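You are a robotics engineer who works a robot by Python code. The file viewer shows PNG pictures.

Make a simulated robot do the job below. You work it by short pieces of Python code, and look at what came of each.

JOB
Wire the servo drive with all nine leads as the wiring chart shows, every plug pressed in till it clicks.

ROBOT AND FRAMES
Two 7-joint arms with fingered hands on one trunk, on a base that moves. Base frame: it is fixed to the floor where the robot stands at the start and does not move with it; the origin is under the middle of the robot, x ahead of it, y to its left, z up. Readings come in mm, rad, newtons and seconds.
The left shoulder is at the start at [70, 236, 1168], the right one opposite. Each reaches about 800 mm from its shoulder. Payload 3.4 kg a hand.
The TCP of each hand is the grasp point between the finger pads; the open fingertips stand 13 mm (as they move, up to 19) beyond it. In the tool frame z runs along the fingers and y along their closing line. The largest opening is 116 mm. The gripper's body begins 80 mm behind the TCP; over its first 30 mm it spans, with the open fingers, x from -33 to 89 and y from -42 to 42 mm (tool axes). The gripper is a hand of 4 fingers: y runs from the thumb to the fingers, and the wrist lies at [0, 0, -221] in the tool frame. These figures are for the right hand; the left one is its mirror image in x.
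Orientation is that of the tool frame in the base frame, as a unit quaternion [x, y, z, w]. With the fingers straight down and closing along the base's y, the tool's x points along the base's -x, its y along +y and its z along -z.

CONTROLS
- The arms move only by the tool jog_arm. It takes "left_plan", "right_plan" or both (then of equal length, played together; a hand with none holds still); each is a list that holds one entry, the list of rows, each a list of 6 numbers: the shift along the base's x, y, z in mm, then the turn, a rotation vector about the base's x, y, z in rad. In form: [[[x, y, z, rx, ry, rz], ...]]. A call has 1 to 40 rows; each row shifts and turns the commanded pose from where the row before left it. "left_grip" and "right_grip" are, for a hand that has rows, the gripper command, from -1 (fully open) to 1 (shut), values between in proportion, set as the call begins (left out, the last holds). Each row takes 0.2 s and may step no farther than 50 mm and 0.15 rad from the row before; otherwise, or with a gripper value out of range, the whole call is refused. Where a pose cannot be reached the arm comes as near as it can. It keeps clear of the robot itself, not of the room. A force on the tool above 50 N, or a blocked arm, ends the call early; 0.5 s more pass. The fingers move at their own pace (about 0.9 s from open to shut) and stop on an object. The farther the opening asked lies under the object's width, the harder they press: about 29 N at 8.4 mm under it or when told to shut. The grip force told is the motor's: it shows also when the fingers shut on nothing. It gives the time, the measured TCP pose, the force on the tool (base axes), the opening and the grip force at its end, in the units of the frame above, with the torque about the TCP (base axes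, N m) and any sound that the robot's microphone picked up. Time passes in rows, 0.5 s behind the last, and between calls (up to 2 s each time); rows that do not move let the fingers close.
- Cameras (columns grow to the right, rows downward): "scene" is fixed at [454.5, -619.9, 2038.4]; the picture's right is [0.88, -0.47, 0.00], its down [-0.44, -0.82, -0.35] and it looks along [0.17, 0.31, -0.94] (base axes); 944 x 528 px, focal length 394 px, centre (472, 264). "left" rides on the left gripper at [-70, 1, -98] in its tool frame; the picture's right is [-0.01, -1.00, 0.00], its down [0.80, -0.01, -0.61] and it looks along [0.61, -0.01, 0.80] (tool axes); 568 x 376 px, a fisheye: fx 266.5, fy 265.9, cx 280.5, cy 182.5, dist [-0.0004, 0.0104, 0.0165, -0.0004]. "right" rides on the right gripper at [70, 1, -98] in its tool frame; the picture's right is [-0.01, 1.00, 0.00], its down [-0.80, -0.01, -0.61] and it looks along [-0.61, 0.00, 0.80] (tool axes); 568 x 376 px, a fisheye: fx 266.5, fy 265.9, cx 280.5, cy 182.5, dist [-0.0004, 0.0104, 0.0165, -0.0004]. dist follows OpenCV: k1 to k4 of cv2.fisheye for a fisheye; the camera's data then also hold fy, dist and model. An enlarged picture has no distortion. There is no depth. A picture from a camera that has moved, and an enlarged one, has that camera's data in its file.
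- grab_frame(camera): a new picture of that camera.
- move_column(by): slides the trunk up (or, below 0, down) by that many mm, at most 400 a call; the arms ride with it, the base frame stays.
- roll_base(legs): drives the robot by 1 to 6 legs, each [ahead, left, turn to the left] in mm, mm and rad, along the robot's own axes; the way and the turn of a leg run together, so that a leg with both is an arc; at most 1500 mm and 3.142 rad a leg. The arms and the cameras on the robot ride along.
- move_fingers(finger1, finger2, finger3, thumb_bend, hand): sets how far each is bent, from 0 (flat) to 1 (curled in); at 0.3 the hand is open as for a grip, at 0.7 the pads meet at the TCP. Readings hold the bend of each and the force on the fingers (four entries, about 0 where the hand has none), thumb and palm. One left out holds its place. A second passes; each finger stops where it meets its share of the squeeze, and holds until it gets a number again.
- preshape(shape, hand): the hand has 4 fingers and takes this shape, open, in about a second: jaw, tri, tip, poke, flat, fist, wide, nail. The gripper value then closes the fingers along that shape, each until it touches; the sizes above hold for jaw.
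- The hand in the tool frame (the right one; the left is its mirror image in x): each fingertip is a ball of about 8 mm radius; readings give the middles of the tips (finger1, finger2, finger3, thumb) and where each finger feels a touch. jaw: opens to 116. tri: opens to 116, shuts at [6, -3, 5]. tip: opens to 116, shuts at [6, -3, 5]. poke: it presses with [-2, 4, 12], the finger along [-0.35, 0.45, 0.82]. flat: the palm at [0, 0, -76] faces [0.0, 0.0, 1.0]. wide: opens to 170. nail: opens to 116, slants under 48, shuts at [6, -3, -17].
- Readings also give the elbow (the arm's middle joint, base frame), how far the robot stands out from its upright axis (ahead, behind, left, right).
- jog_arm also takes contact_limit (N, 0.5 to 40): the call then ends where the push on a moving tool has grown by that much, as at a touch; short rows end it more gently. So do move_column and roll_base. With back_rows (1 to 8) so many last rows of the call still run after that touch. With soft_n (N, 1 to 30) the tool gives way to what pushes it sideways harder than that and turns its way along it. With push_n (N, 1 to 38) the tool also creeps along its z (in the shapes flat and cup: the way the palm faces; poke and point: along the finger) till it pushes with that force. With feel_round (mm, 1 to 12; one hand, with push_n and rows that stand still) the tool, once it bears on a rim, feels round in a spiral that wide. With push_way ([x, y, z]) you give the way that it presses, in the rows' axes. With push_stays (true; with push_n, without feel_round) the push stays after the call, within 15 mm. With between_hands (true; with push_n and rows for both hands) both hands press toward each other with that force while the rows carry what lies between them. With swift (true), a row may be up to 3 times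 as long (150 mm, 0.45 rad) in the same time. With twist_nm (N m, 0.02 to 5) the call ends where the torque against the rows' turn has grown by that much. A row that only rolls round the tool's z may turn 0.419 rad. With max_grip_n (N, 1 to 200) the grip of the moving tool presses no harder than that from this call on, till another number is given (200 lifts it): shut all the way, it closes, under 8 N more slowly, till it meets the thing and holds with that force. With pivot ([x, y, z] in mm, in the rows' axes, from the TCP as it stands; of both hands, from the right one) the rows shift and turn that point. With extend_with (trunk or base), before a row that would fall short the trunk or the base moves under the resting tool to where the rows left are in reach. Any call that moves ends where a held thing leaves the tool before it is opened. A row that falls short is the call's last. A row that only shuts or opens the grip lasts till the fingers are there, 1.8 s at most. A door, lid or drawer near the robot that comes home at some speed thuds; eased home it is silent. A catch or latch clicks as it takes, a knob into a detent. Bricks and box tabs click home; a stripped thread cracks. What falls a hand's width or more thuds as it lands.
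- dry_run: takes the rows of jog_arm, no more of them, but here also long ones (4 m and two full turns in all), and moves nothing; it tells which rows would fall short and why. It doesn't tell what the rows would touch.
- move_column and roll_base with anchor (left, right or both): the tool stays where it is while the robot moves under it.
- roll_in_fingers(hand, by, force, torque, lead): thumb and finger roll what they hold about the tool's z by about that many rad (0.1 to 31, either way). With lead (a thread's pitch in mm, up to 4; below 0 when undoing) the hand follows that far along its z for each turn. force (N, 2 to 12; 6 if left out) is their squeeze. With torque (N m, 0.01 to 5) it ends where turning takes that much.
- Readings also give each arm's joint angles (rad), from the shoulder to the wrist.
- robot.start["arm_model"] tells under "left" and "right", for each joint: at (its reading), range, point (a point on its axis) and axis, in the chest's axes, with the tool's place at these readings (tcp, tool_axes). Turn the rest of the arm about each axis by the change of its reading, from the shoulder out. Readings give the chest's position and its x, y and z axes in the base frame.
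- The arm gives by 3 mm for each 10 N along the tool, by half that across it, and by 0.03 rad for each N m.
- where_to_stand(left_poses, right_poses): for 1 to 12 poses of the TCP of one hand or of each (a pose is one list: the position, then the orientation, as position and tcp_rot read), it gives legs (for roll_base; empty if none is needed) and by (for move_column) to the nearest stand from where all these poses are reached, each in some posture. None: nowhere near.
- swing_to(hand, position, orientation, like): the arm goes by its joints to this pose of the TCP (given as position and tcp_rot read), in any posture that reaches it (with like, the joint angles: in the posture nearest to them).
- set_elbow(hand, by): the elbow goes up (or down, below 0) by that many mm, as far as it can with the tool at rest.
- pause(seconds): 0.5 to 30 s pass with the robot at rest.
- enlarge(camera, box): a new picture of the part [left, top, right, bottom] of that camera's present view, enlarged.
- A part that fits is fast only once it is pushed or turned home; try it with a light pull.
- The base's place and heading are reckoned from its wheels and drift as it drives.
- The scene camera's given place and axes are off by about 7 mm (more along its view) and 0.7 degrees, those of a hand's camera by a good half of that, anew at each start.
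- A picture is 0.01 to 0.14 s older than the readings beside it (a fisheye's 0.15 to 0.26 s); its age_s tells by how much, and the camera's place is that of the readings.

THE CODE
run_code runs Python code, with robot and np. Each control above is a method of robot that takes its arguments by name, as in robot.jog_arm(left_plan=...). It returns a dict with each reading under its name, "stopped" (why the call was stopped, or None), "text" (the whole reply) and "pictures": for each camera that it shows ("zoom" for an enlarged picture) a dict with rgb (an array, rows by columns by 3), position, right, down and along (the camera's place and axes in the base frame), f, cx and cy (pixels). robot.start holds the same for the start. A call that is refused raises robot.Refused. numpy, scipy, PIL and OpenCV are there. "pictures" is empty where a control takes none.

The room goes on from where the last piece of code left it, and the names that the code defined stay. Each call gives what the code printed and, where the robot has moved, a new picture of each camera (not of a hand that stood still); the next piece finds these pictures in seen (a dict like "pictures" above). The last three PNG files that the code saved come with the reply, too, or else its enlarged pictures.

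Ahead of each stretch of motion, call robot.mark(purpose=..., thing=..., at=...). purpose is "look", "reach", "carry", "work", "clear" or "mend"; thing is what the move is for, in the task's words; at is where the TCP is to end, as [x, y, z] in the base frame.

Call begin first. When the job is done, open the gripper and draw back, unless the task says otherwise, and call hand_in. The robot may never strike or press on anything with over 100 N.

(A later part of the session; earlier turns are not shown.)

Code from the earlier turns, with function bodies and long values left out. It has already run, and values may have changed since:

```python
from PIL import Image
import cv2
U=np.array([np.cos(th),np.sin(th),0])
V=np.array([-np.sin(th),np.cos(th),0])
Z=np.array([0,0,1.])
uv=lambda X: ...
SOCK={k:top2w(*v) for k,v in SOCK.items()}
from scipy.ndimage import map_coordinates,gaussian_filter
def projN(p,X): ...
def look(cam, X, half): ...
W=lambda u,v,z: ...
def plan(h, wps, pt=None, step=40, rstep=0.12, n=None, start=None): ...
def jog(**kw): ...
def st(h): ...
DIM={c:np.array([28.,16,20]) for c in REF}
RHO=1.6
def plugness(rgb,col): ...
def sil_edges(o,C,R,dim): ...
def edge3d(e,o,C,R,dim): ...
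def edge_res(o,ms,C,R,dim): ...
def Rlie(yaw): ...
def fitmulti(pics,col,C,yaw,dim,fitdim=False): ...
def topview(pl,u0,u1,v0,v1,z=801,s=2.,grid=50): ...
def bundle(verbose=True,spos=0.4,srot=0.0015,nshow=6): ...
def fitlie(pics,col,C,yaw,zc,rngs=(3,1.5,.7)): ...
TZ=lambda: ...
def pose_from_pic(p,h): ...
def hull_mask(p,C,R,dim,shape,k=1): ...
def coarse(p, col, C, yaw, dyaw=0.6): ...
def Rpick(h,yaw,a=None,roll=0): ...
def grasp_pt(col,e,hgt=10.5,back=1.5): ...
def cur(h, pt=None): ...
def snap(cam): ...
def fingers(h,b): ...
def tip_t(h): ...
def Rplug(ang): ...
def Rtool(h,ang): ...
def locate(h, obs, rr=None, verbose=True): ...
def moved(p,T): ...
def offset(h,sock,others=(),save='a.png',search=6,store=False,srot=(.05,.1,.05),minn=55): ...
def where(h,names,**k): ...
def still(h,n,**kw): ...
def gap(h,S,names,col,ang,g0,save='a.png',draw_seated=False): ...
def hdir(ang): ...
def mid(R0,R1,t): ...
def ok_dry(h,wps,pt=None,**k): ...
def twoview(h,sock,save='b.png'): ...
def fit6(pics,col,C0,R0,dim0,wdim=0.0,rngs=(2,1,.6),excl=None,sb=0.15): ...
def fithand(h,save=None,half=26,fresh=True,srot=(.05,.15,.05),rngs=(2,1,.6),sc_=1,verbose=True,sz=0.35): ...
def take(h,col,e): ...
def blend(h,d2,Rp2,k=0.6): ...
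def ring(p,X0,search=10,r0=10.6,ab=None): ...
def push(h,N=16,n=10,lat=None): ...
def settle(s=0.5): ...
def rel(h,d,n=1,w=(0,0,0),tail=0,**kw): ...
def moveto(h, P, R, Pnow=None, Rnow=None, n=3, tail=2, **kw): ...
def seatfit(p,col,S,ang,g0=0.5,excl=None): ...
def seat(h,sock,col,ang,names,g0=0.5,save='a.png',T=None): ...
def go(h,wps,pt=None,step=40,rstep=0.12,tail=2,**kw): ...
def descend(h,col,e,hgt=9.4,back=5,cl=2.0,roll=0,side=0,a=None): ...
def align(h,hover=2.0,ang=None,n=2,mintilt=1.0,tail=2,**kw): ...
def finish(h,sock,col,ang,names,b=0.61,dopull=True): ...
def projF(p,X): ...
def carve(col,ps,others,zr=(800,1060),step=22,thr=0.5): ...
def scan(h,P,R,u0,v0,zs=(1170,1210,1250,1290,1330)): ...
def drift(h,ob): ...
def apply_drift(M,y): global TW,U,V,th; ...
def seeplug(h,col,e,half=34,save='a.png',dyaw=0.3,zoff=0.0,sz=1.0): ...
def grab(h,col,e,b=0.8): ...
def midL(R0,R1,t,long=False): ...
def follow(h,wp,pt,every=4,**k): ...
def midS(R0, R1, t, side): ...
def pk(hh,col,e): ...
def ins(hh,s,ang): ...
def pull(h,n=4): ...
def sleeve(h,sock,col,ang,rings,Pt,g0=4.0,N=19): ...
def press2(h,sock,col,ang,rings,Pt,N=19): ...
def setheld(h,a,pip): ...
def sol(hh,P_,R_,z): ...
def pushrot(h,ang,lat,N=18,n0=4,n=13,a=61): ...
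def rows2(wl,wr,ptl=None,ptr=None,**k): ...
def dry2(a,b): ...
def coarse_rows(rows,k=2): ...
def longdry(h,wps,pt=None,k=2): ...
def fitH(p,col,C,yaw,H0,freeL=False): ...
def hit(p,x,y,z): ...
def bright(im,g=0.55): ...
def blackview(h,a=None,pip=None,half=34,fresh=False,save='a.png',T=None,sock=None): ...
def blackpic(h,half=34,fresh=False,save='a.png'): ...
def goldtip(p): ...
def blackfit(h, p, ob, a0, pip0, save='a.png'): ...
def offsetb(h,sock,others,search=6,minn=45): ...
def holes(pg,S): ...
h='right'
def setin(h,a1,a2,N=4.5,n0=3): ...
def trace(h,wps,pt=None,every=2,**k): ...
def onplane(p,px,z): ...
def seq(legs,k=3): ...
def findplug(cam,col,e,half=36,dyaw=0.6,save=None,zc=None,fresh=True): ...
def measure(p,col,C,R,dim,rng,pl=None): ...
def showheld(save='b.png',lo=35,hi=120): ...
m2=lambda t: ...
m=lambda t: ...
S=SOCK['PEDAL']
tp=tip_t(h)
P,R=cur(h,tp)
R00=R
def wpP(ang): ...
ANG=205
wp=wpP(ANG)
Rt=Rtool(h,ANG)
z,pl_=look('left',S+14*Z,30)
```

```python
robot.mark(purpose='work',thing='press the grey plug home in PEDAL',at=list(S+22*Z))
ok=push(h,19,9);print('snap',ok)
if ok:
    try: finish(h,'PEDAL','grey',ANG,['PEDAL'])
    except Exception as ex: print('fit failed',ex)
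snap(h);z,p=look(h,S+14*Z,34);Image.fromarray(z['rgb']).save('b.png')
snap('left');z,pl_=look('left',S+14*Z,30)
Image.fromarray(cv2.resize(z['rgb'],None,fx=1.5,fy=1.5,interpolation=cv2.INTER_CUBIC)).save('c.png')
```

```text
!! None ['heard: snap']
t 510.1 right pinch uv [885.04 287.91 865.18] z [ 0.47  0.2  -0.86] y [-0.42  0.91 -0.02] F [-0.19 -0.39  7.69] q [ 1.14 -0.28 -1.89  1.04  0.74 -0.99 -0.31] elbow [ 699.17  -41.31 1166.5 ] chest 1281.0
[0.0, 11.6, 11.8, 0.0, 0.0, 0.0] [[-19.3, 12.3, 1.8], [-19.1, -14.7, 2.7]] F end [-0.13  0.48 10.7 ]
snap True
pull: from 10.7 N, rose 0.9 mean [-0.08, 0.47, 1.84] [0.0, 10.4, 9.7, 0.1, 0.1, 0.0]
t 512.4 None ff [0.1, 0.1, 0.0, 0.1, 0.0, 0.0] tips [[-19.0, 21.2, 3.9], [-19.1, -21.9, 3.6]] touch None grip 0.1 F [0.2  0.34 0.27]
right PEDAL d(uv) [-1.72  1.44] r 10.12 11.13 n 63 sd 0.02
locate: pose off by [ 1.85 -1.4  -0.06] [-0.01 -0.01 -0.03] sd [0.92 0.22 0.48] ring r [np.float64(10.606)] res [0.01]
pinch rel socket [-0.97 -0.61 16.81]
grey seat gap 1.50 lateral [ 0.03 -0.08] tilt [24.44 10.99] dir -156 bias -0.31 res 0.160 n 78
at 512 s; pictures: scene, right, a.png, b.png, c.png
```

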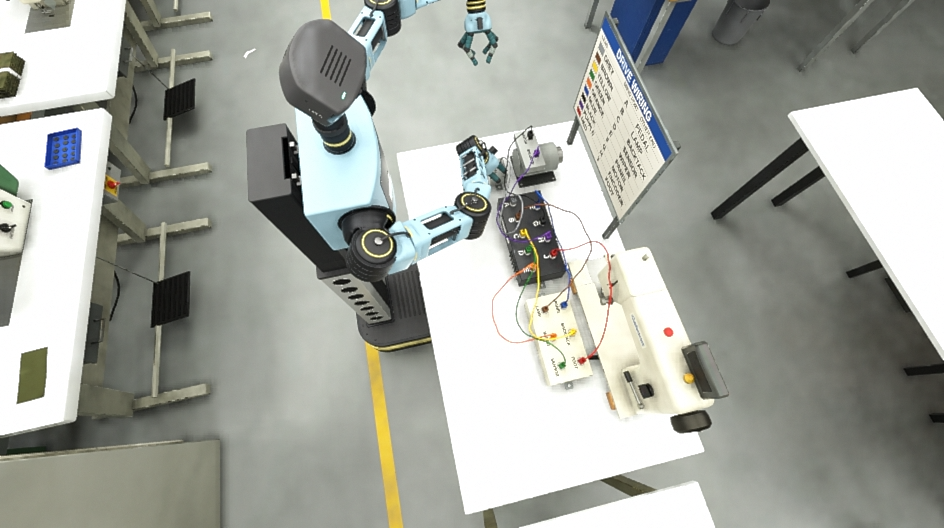

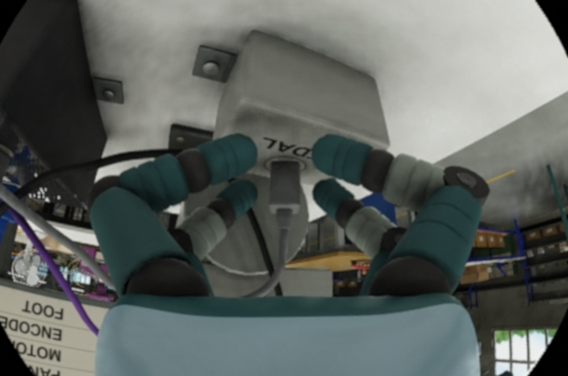

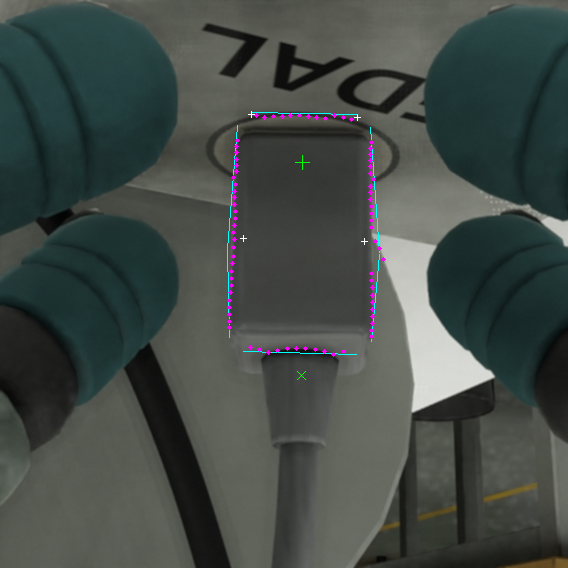

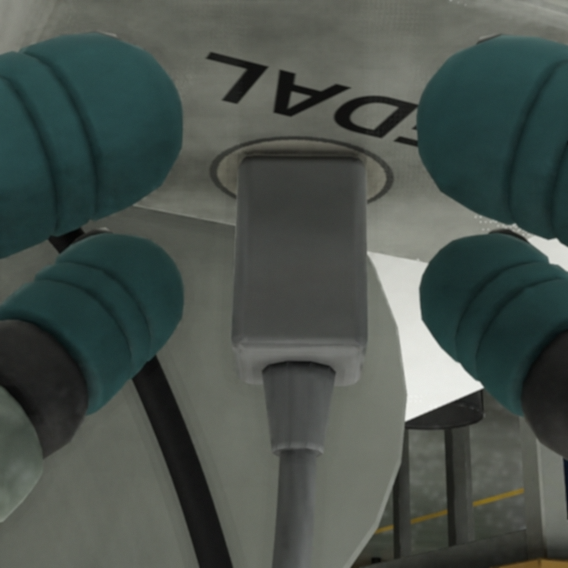

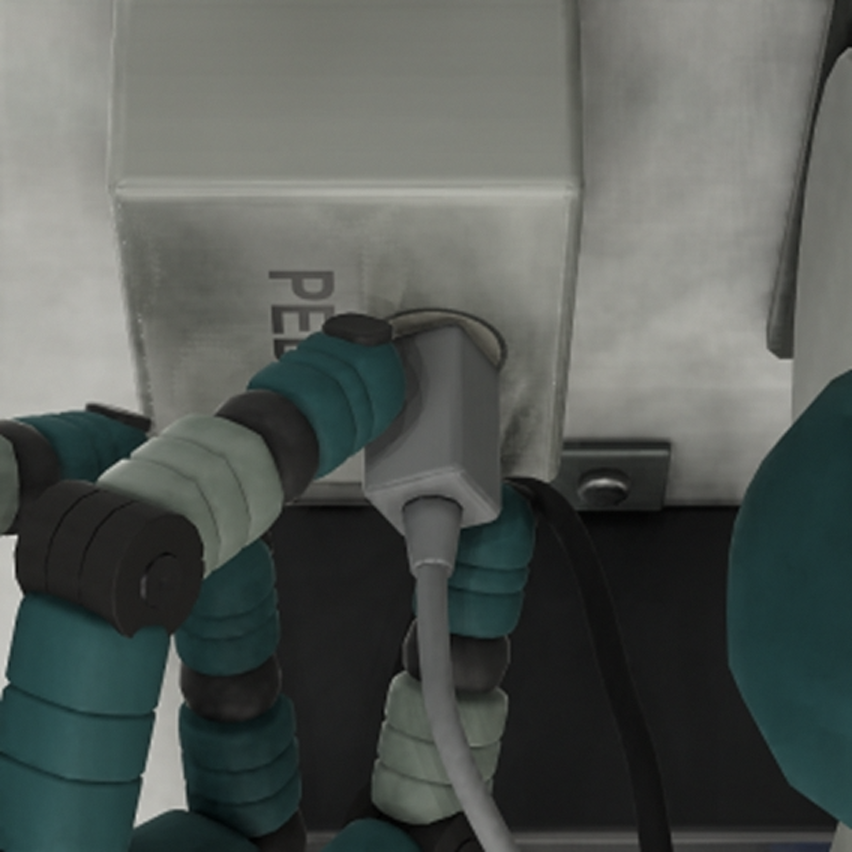

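```python
P,R=cur(h)
wp=[(P+W(-14,-6,42),R),(W(800,268,945),R),(W(745,250,965),R)]
if ok_dry(h,wp):
    robot.mark(purpose='clear',thing='grey plug',at=list(wp[-1][0]))
    r=go(h,wp,tail=2);st(h)
snap('scene');z,p=look('scene',W(930,170,890),190);Image.fromarray(z['rgb']).save('a.png')
z,p=look('scene',W(900,-250,870),220);Image.fromarray(z['rgb']).save('b.png')
```

```text
7 rows: every row is in reach
t 514.4 right pinch uv [747.12 250.23 966.06] z [ 0.46  0.2  -0.86] y [-0.42  0.91 -0.02] F [-0.42 -0.66  0.18] q [ 1.3  -0.11 -1.82  1.85  0.71 -1.48  0.06] elbow [ 724.75  -88.21 1199.5 ] chest 1280.4
at 514 s; pictures: scene, right, a.png, b.png
```

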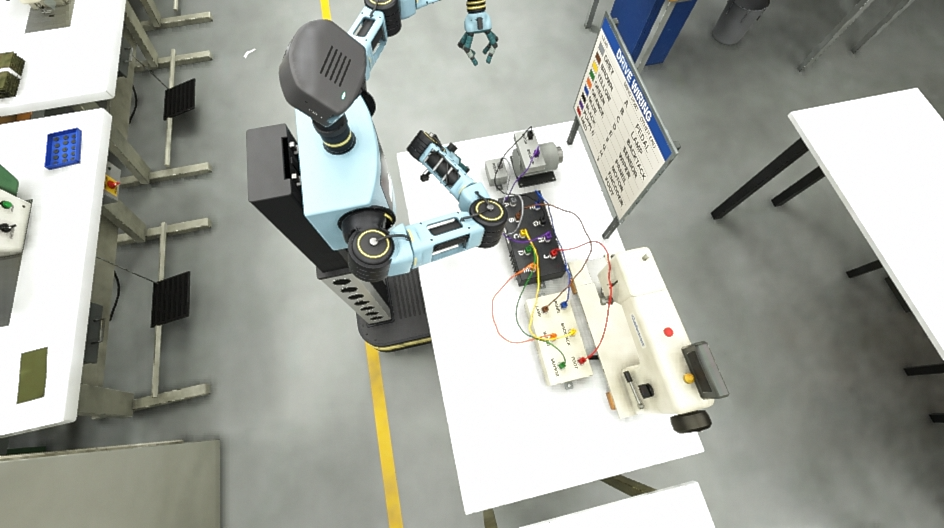

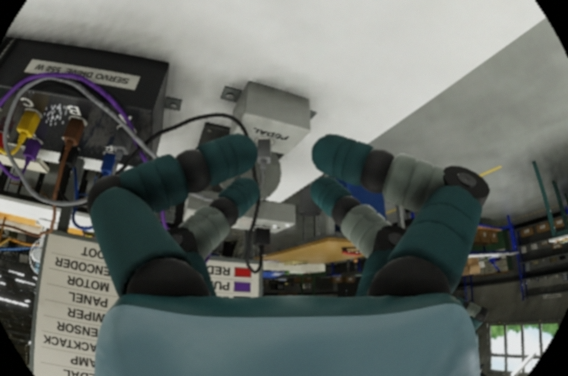

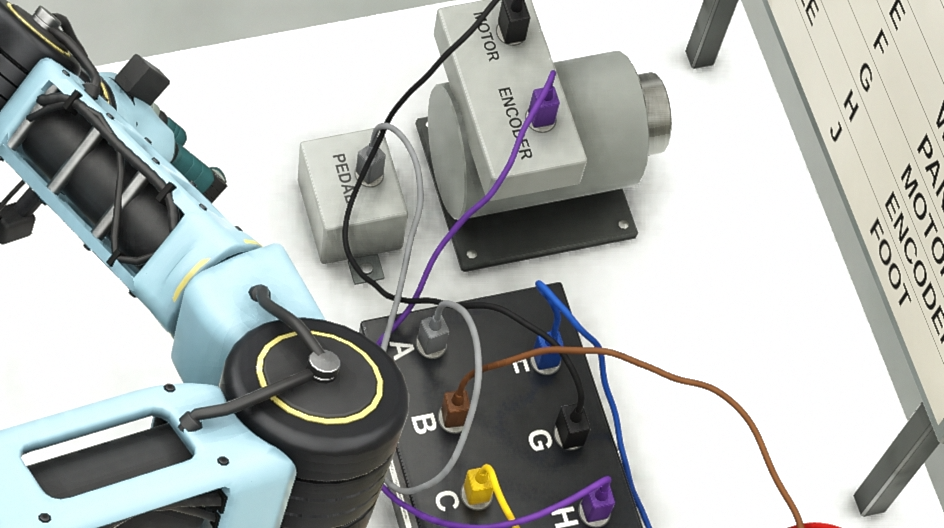

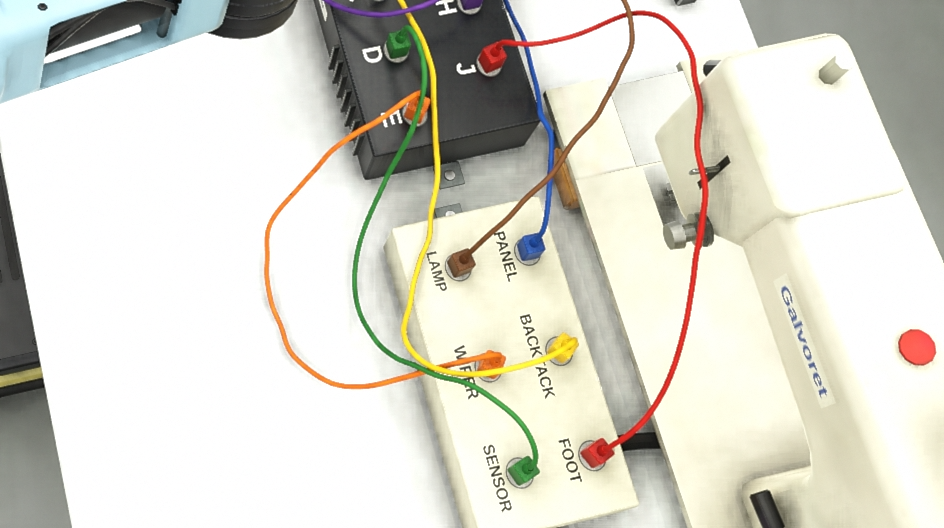

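```python
WIRE={'A':'grey','B':'brown','C':'yellow','D':'green','E':'orange','F':'blue','G':'black','H':'purple','J':'red','PEDAL':'grey','LAMP':'brown','BACKTACK':'yellow','SENSOR':'green','WIPER':'orange','PANEL':'blue','MOTOR':'black','ENCODER':'purple','FOOT':'red'}
def tiles(cam,names,half=24,size=300,flip=False,gam=0.8):
    out=[]
    for n in names:
        S_=SOCK[n];z,p=look(cam,S_+14*Z,half)
        if z is None:continue
        c=projN(p,S_+14*Z);s=half/np.linalg.norm(S_-p['position'])*p['f'];k=size/(2*s)
        M=np.array([[k,0,size/2-k*c[0]],[0,k,size/2-k*c[1]]])
        im=cv2.warpAffine(((p['rgb']/255.)**gam*255).astype(np.uint8),M,(size,size),flags=cv2.INTER_CUBIC)
        I=lambda X:tuple(int(round(v)) for v in M@np.r_[projN(p,X),1])
        if cam=='scene':
            for a in np.linspace(0,2*np.pi,24,endpoint=False):cv2.circle(im,I(S_+11.1*(np.cos(a)*U+np.sin(a)*V)),1,(0,255,255),-1)
            cv2.drawMarker(im,I(S_+35.7*Z),(0,255,0),cv2.MARKER_CROSS,9,1);cv2.drawMarker(im,I(S_+39.7*Z),(255,0,255),cv2.MARKER_TILTED_CROSS,7,1)
        if flip:im=im[::-1,::-1].copy()
        cv2.putText(im,n,(3,18),0,.6,(255,60,60),2);out.append(im)
    return out
def sheet(t,nc,name):
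    t=list(t)
    while len(t)%nc:t.append(np.zeros_like(t[0]))
    Image.fromarray(np.vstack([np.hstack(t[i:i+nc]) for i in range(0,len(t),nc)])).save(name)
snap('scene');names=list(WIRE)
sheet(tiles('scene',names[:9],size=330),3,'a.png');sheet(tiles('scene',names[9:],size=330),3,'b.png')
z=robot.enlarge(camera='scene',box=[555,5,700,235])['pictures']['zoom'];Image.fromarray(cv2.resize(np.rot90(z['rgb']).copy(),None,fx=1.5,fy=1.5,interpolation=cv2.INTER_CUBIC)).save('c.png')
```

```text
at 514 s; pictures: a.png, b.png, c.png
```

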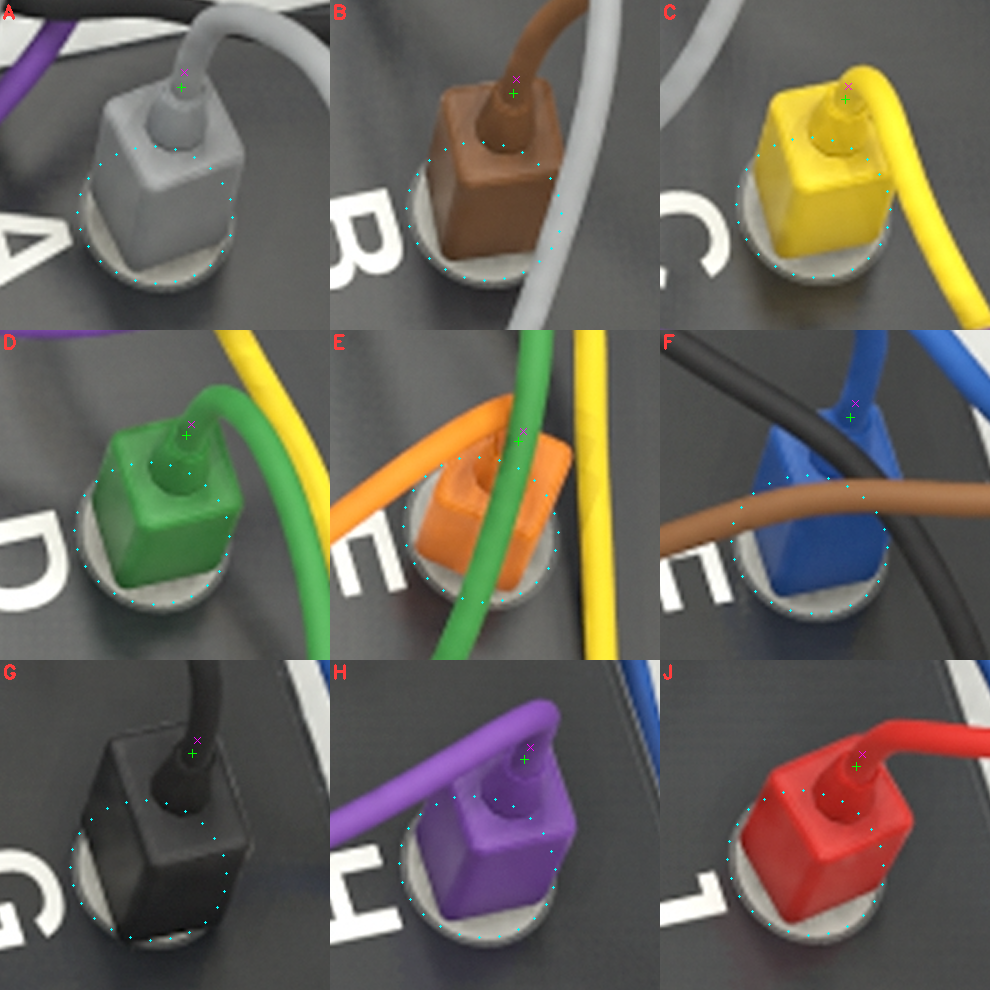

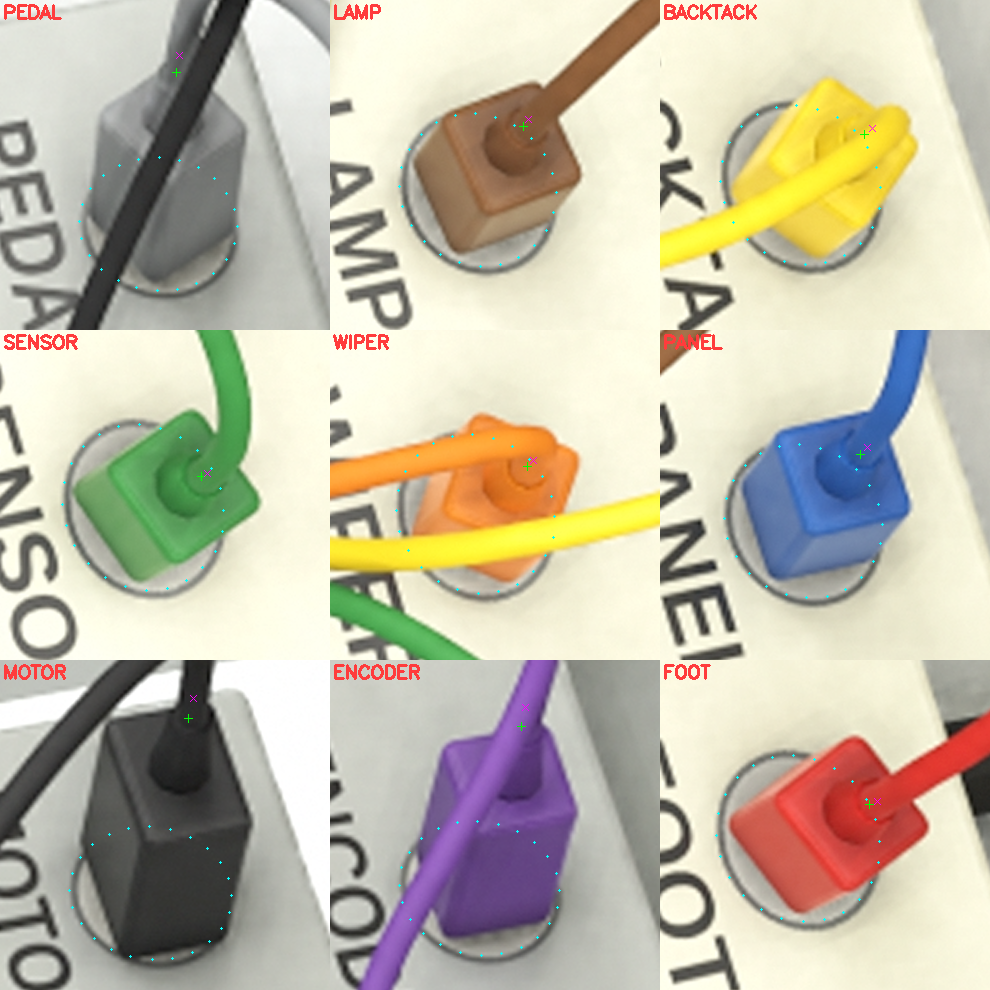

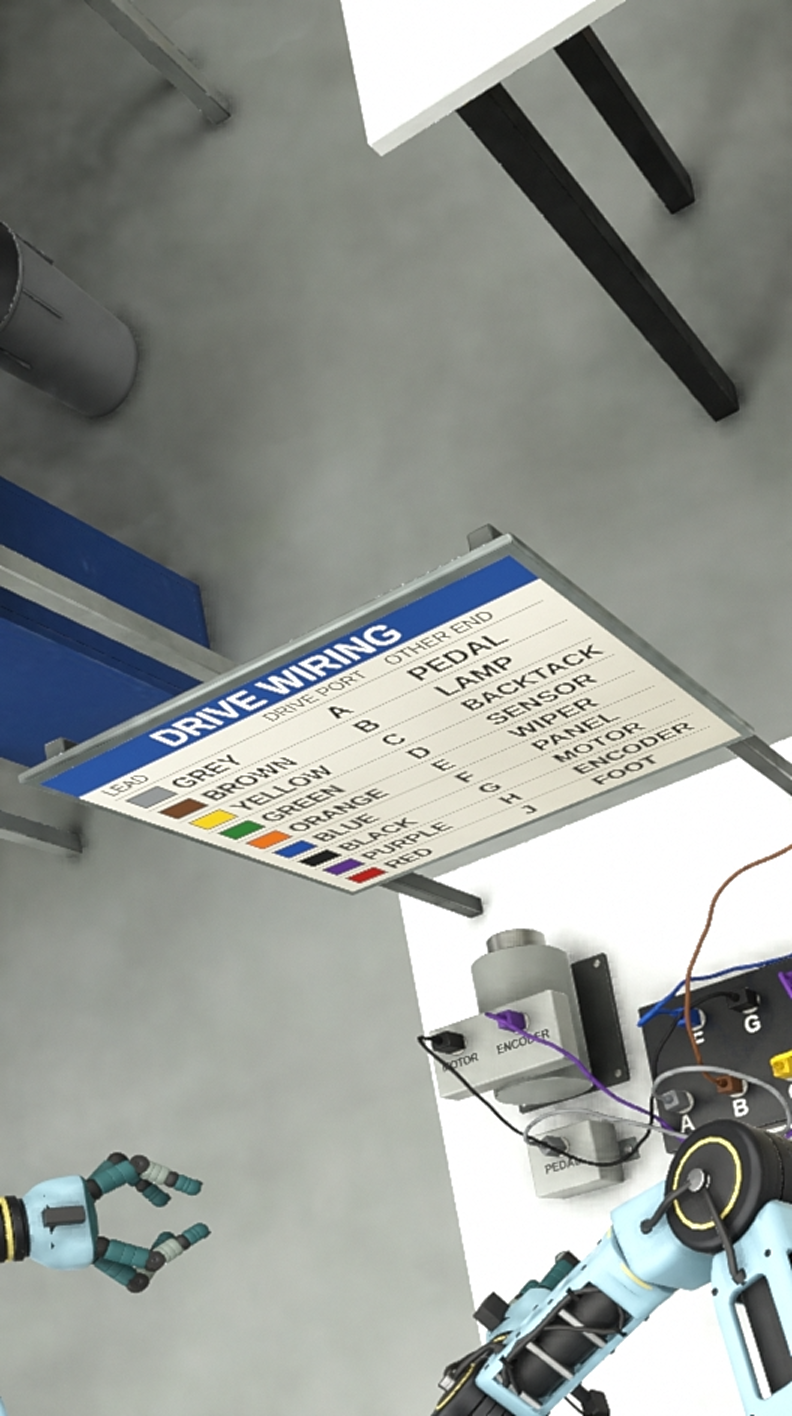

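```python
def gapfit(cam,n):
    col_=WIRE[n];S_=SOCK[n];z,p=look(cam,S_+14*Z,30)
    if p is None:return None
    try:f=ring(p,S_,4)
    except Exception as ex:f=None
    Sc=S_.copy();rn=0
    if f is not None and f['n']>=22 and np.linalg.norm(f['c']-S_)<3.5:Sc=f['c'];rn=f['n']
    dim=DIM[col_];o=p['position'];pl=plugness(p['rgb'],col_)
    fl=gaussian_filter(p['rgb'].astype(float),(1.2,1.2,0));gm=np.sqrt((np.gradient(fl,axis=0)**2+np.gradient(fl,axis=1)**2).sum(2))
    best=[]
    for a in np.arange(0,180 if col_=='black' else 90,1.5):
        R_=Rplug(a)
        for g in np.arange(-2,7,.25):
            C=Sc+(g+dim[0]/2)*Z;Ps=[]
            for ed in sil_edges(o,C,R_,dim):
                M,t,nn,hh=edge3d(ed,o,C,R_,dim);Ps.append(M+np.outer(np.linspace(-hh,hh,12),t)+nn*RHO)
            q=projN(p,np.vstack(Ps));best.append((np.sqrt(np.clip(map_coordinates(gm,[q[:,1],q[:,0]],order=1),0,25)).mean(),a,g))
    s,a,g=max(best);s4=max(b[0] for b in best if b[2]>=3.5)
    print('%-9s %-7s ring n %2d shift %s gap %.2f ang %.0f score %.2f (at gap>=3.5: %.2f)'%(n,col_,rn,np.round(uv(Sc-S_)[:2],1),g,a,s,s4))
for n in names:gapfit('scene',n)
```

```text
A         grey    ring n 42 shift [ 0.1 -0.3] gap 0.00 ang 9 score 3.97 (at gap>=3.5: 2.41)
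B         brown   ring n 27 shift [-0.3 -0.6] gap 1.00 ang 80 score 3.73 (at gap>=3.5: 3.03)
C         yellow  ring n 38 shift [ 0.1 -0.3] gap 0.75 ang 88 score 4.07 (at gap>=3.5: 3.38)
D         green   ring n 38 shift [ 0.1 -0.4] gap -0.50 ang 0 score 3.86 (at gap>=3.5: 2.50)
E         orange  ring n 48 shift [ 0.1 -0.3] gap -0.25 ang 50 score 4.25 (at gap>=3.5: 3.92)
F         blue    ring n 37 shift [-0.  -0.7] gap 0.75 ang 2 score 3.88 (at gap>=3.5: 2.67)
G         black   ring n 25 shift [ 0.1 -0.6] gap -1.75 ang 88 score 2.93 (at gap>=3.5: 2.19)
H         purple  ring n 43 shift [ 0.  -0.5] gap 0.50 ang 0 score 4.11 (at gap>=3.5: 3.03)
J         red     ring n 43 shift [ 0.  -0.4] gap 0.75 ang 9 score 4.77 (at gap>=3.5: 3.50)
PEDAL     grey    ring n 36 shift [ 0.1 -0.4] gap -0.25 ang 24 score 4.26 (at gap>=3.5: 3.06)
LAMP      brown   ring n 51 shift [ 0.1 -0.2] gap -0.25 ang 8 score 4.45 (at gap>=3.5: 3.65)
BACKTACK  yellow  ring n 53 shift [ 0.  -0.3] gap 0.50 ang 39 score 4.65 (at gap>=3.5: 3.98)
SENSOR    green   ring n 64 shift [ 0.1 -0.3] gap 1.50 ang 18 score 4.64 (at gap>=3.5: 4.17)
WIPER     orange  ring n 36 shift [ 0.1 -0.3] gap 1.25 ang 54 score 4.20 (at gap>=3.5: 3.86)
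PANEL     blue    ring n 51 shift [ 0.1 -0.3] gap 1.00 ang 0 score 4.54 (at gap>=3.5: 3.72)
MOTOR     black   ring n 31 shift [ 0.  -0.5] gap 0.75 ang 88 score 4.82 (at gap>=3.5: 3.96)
ENCODER   purple  ring n 35 shift [ 0.1 -0.3] gap 0.00 ang 88 score 4.47 (at gap>=3.5: 3.12)
FOOT      red     ring n 65 shift [ 0.  -0.3] gap 2.25 ang 21 score 4.62 (at gap>=3.5: 4.38)
at 514 s; pictures: 1530_zoom.png, 1531_zoom.png, 1532_zoom.png
```

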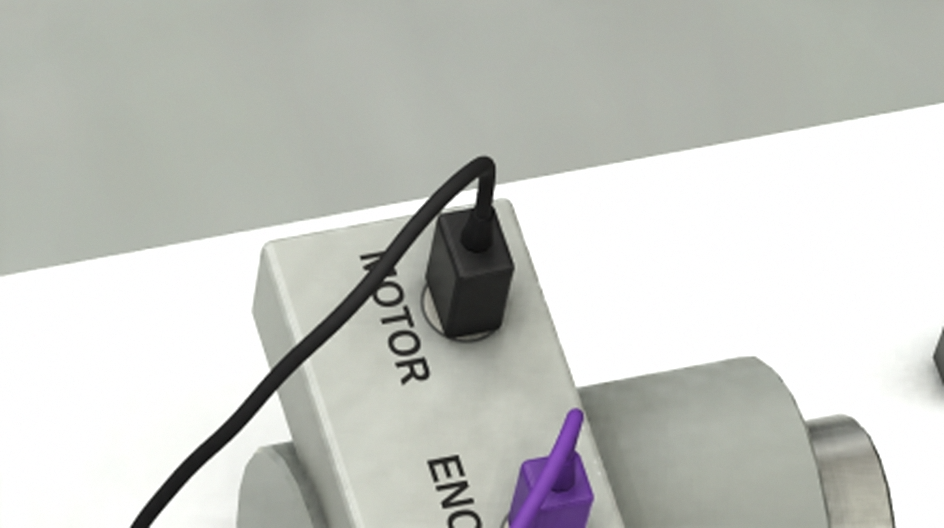

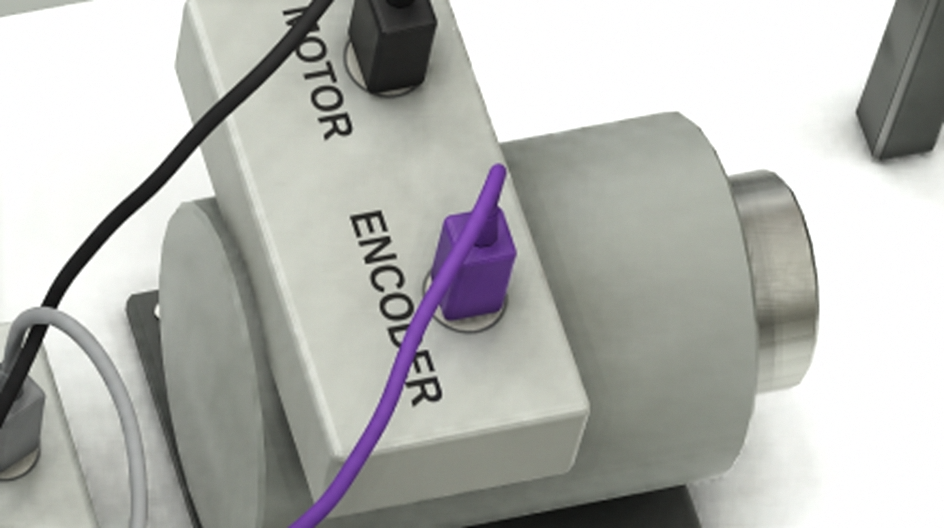

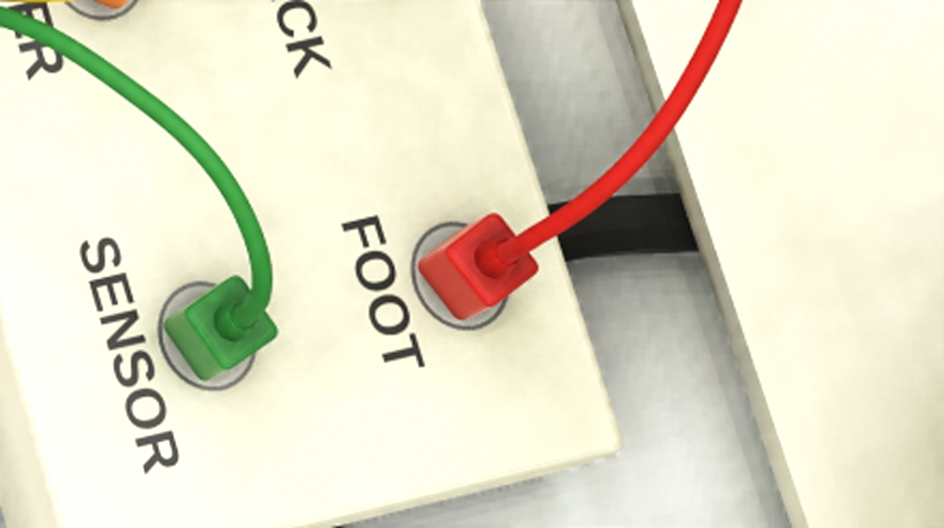

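```python
P,R=cur(h);wp=[(W(695,232,1005),R)]
rows=plan(h,wp,step=22)+[[0,0,0,0,0,0]]*2
t=robot.dry_run(right_plan=[rows])['text'].split('\n')[0];print(t)
if t.startswith('every'):
    robot.mark(purpose='clear',thing='servo drive',at=list(wp[0][0]))
    r=jog(right_plan=rows,left_plan=[[0,0,0,0,0,0]]*len(rows),right_grip=-1,left_grip=-1);st(h)
    print(r['right_opening'] if 'right_opening' in r else [k for k in r if 'open' in k],r.get('left_opening'),r['right_finger forces'],r['left_finger forces'])
snap('right');snap('left')
t1=tiles('right',['A','B','C','D','F','G','H','J','PEDAL','ENCODER','MOTOR'],half=26,size=300,flip=True,gam=0.7)
sheet(t1,4,'a.png')
t2=tiles('left',['PEDAL','MOTOR','ENCODER','A','F','J','E','LAMP','PANEL','BACKTACK','SENSOR','FOOT'],half=30,size=300,flip=True,gam=0.7)
sheet(t2,4,'b.png')
```

```text
every row is in reach
t 516.2 right pinch uv [ 693.47  231.51 1003.56] z [ 0.46  0.2  -0.86] y [-0.42  0.91 -0.02] F [-0.47 -0.33  0.04] q [ 1.33 -0.12 -1.78  2.06  0.76 -1.65  0.18] elbow [ 727.51  -83.92 1207.7 ] chest 1280.2
114.8 115.6 [0.1, 0.0, 0.0, 0.0, 0.0, 0.0] [0.1, 0.0, 0.0, 0.0, 0.1, 0.0]
at 516 s; pictures: scene, right, left, a.png, b.png
```

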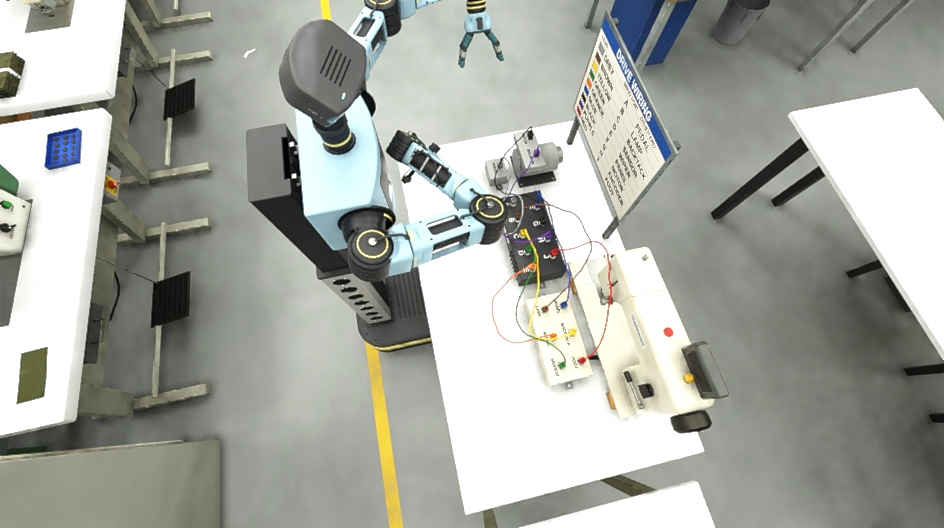

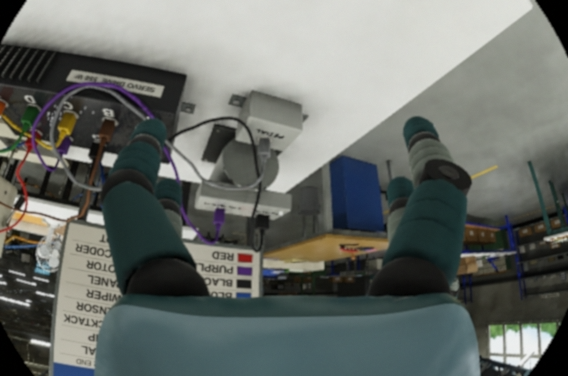

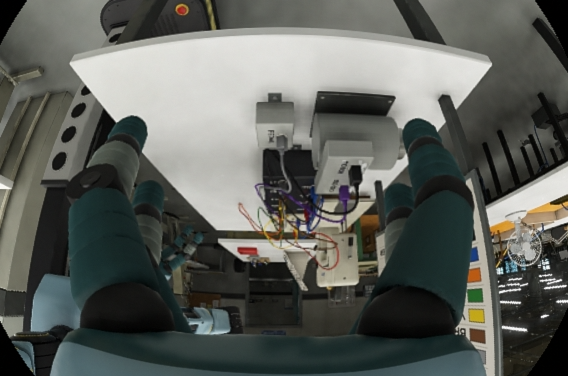

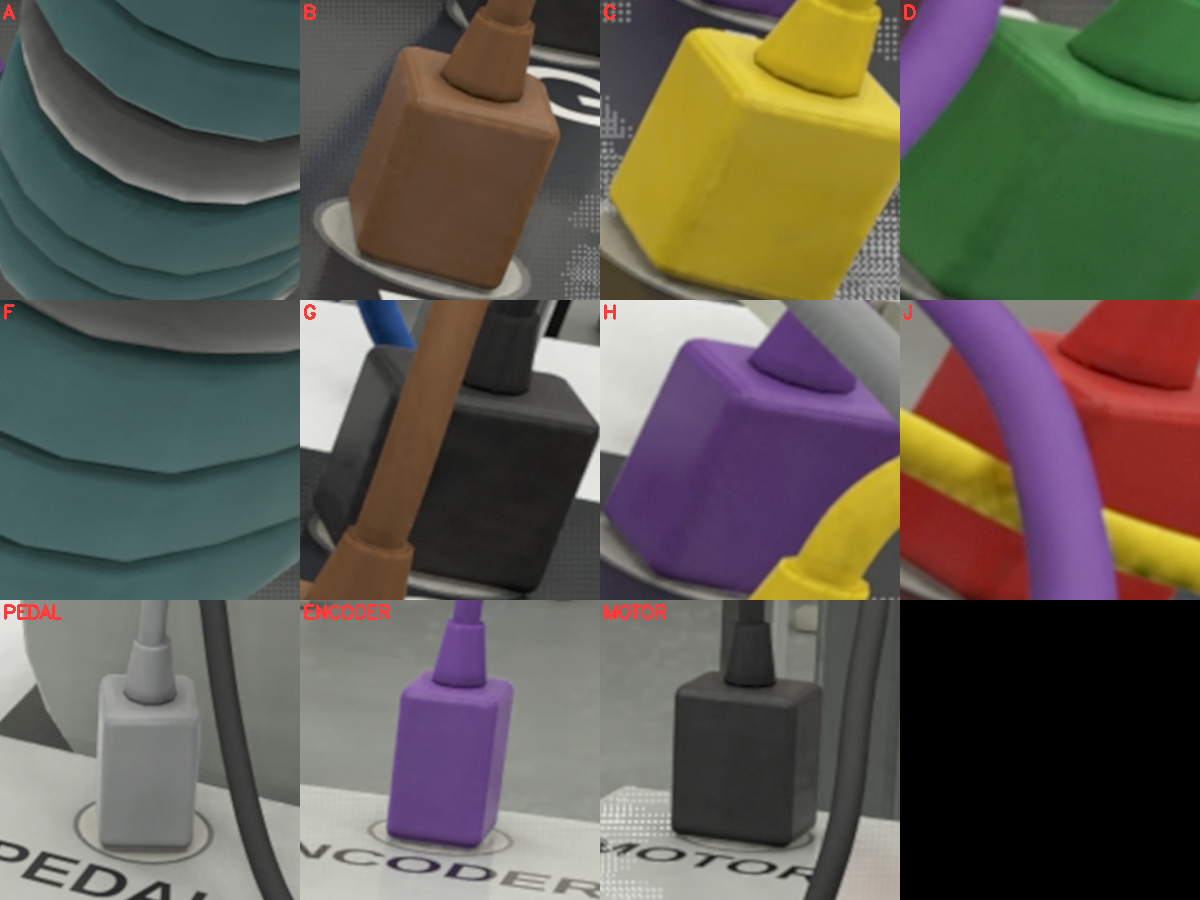

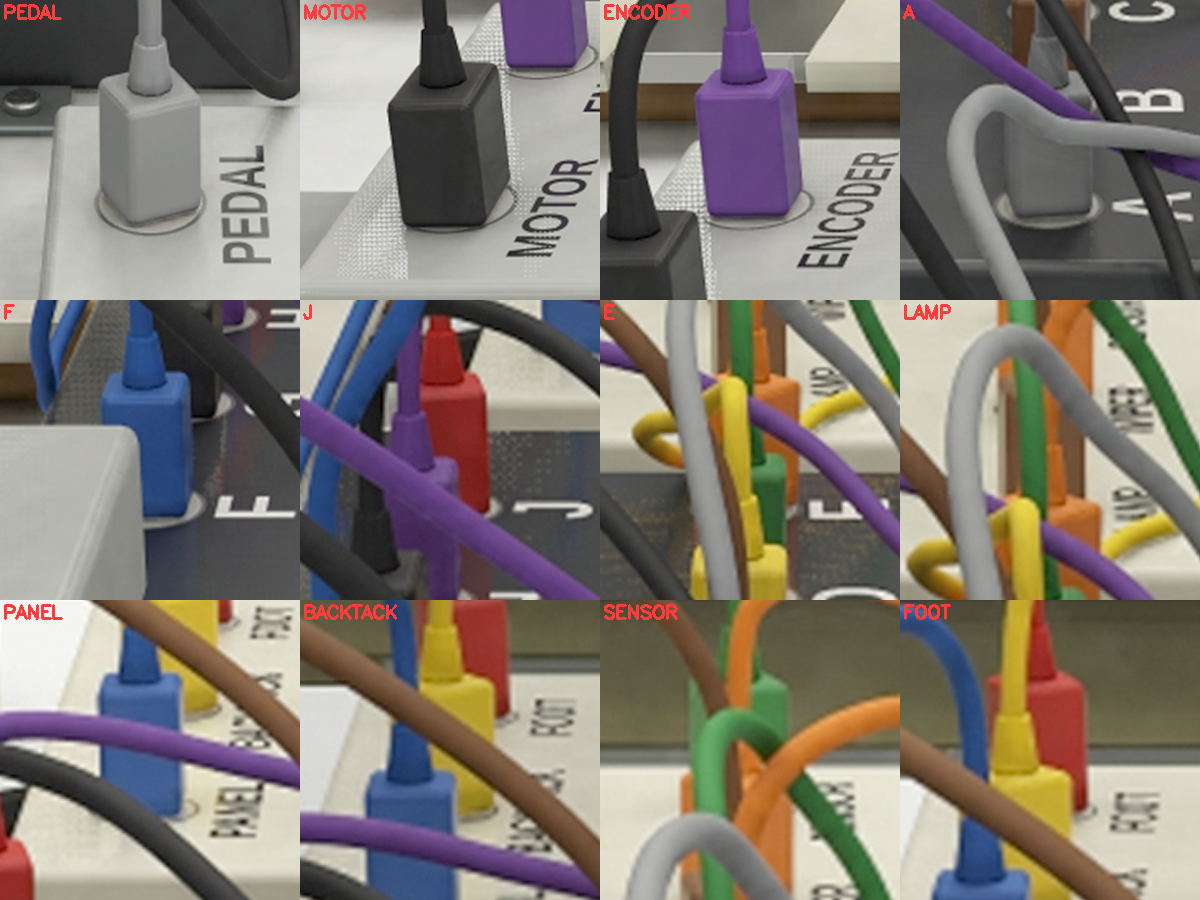

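Request:
hand_in()

```text
Handed in.
```

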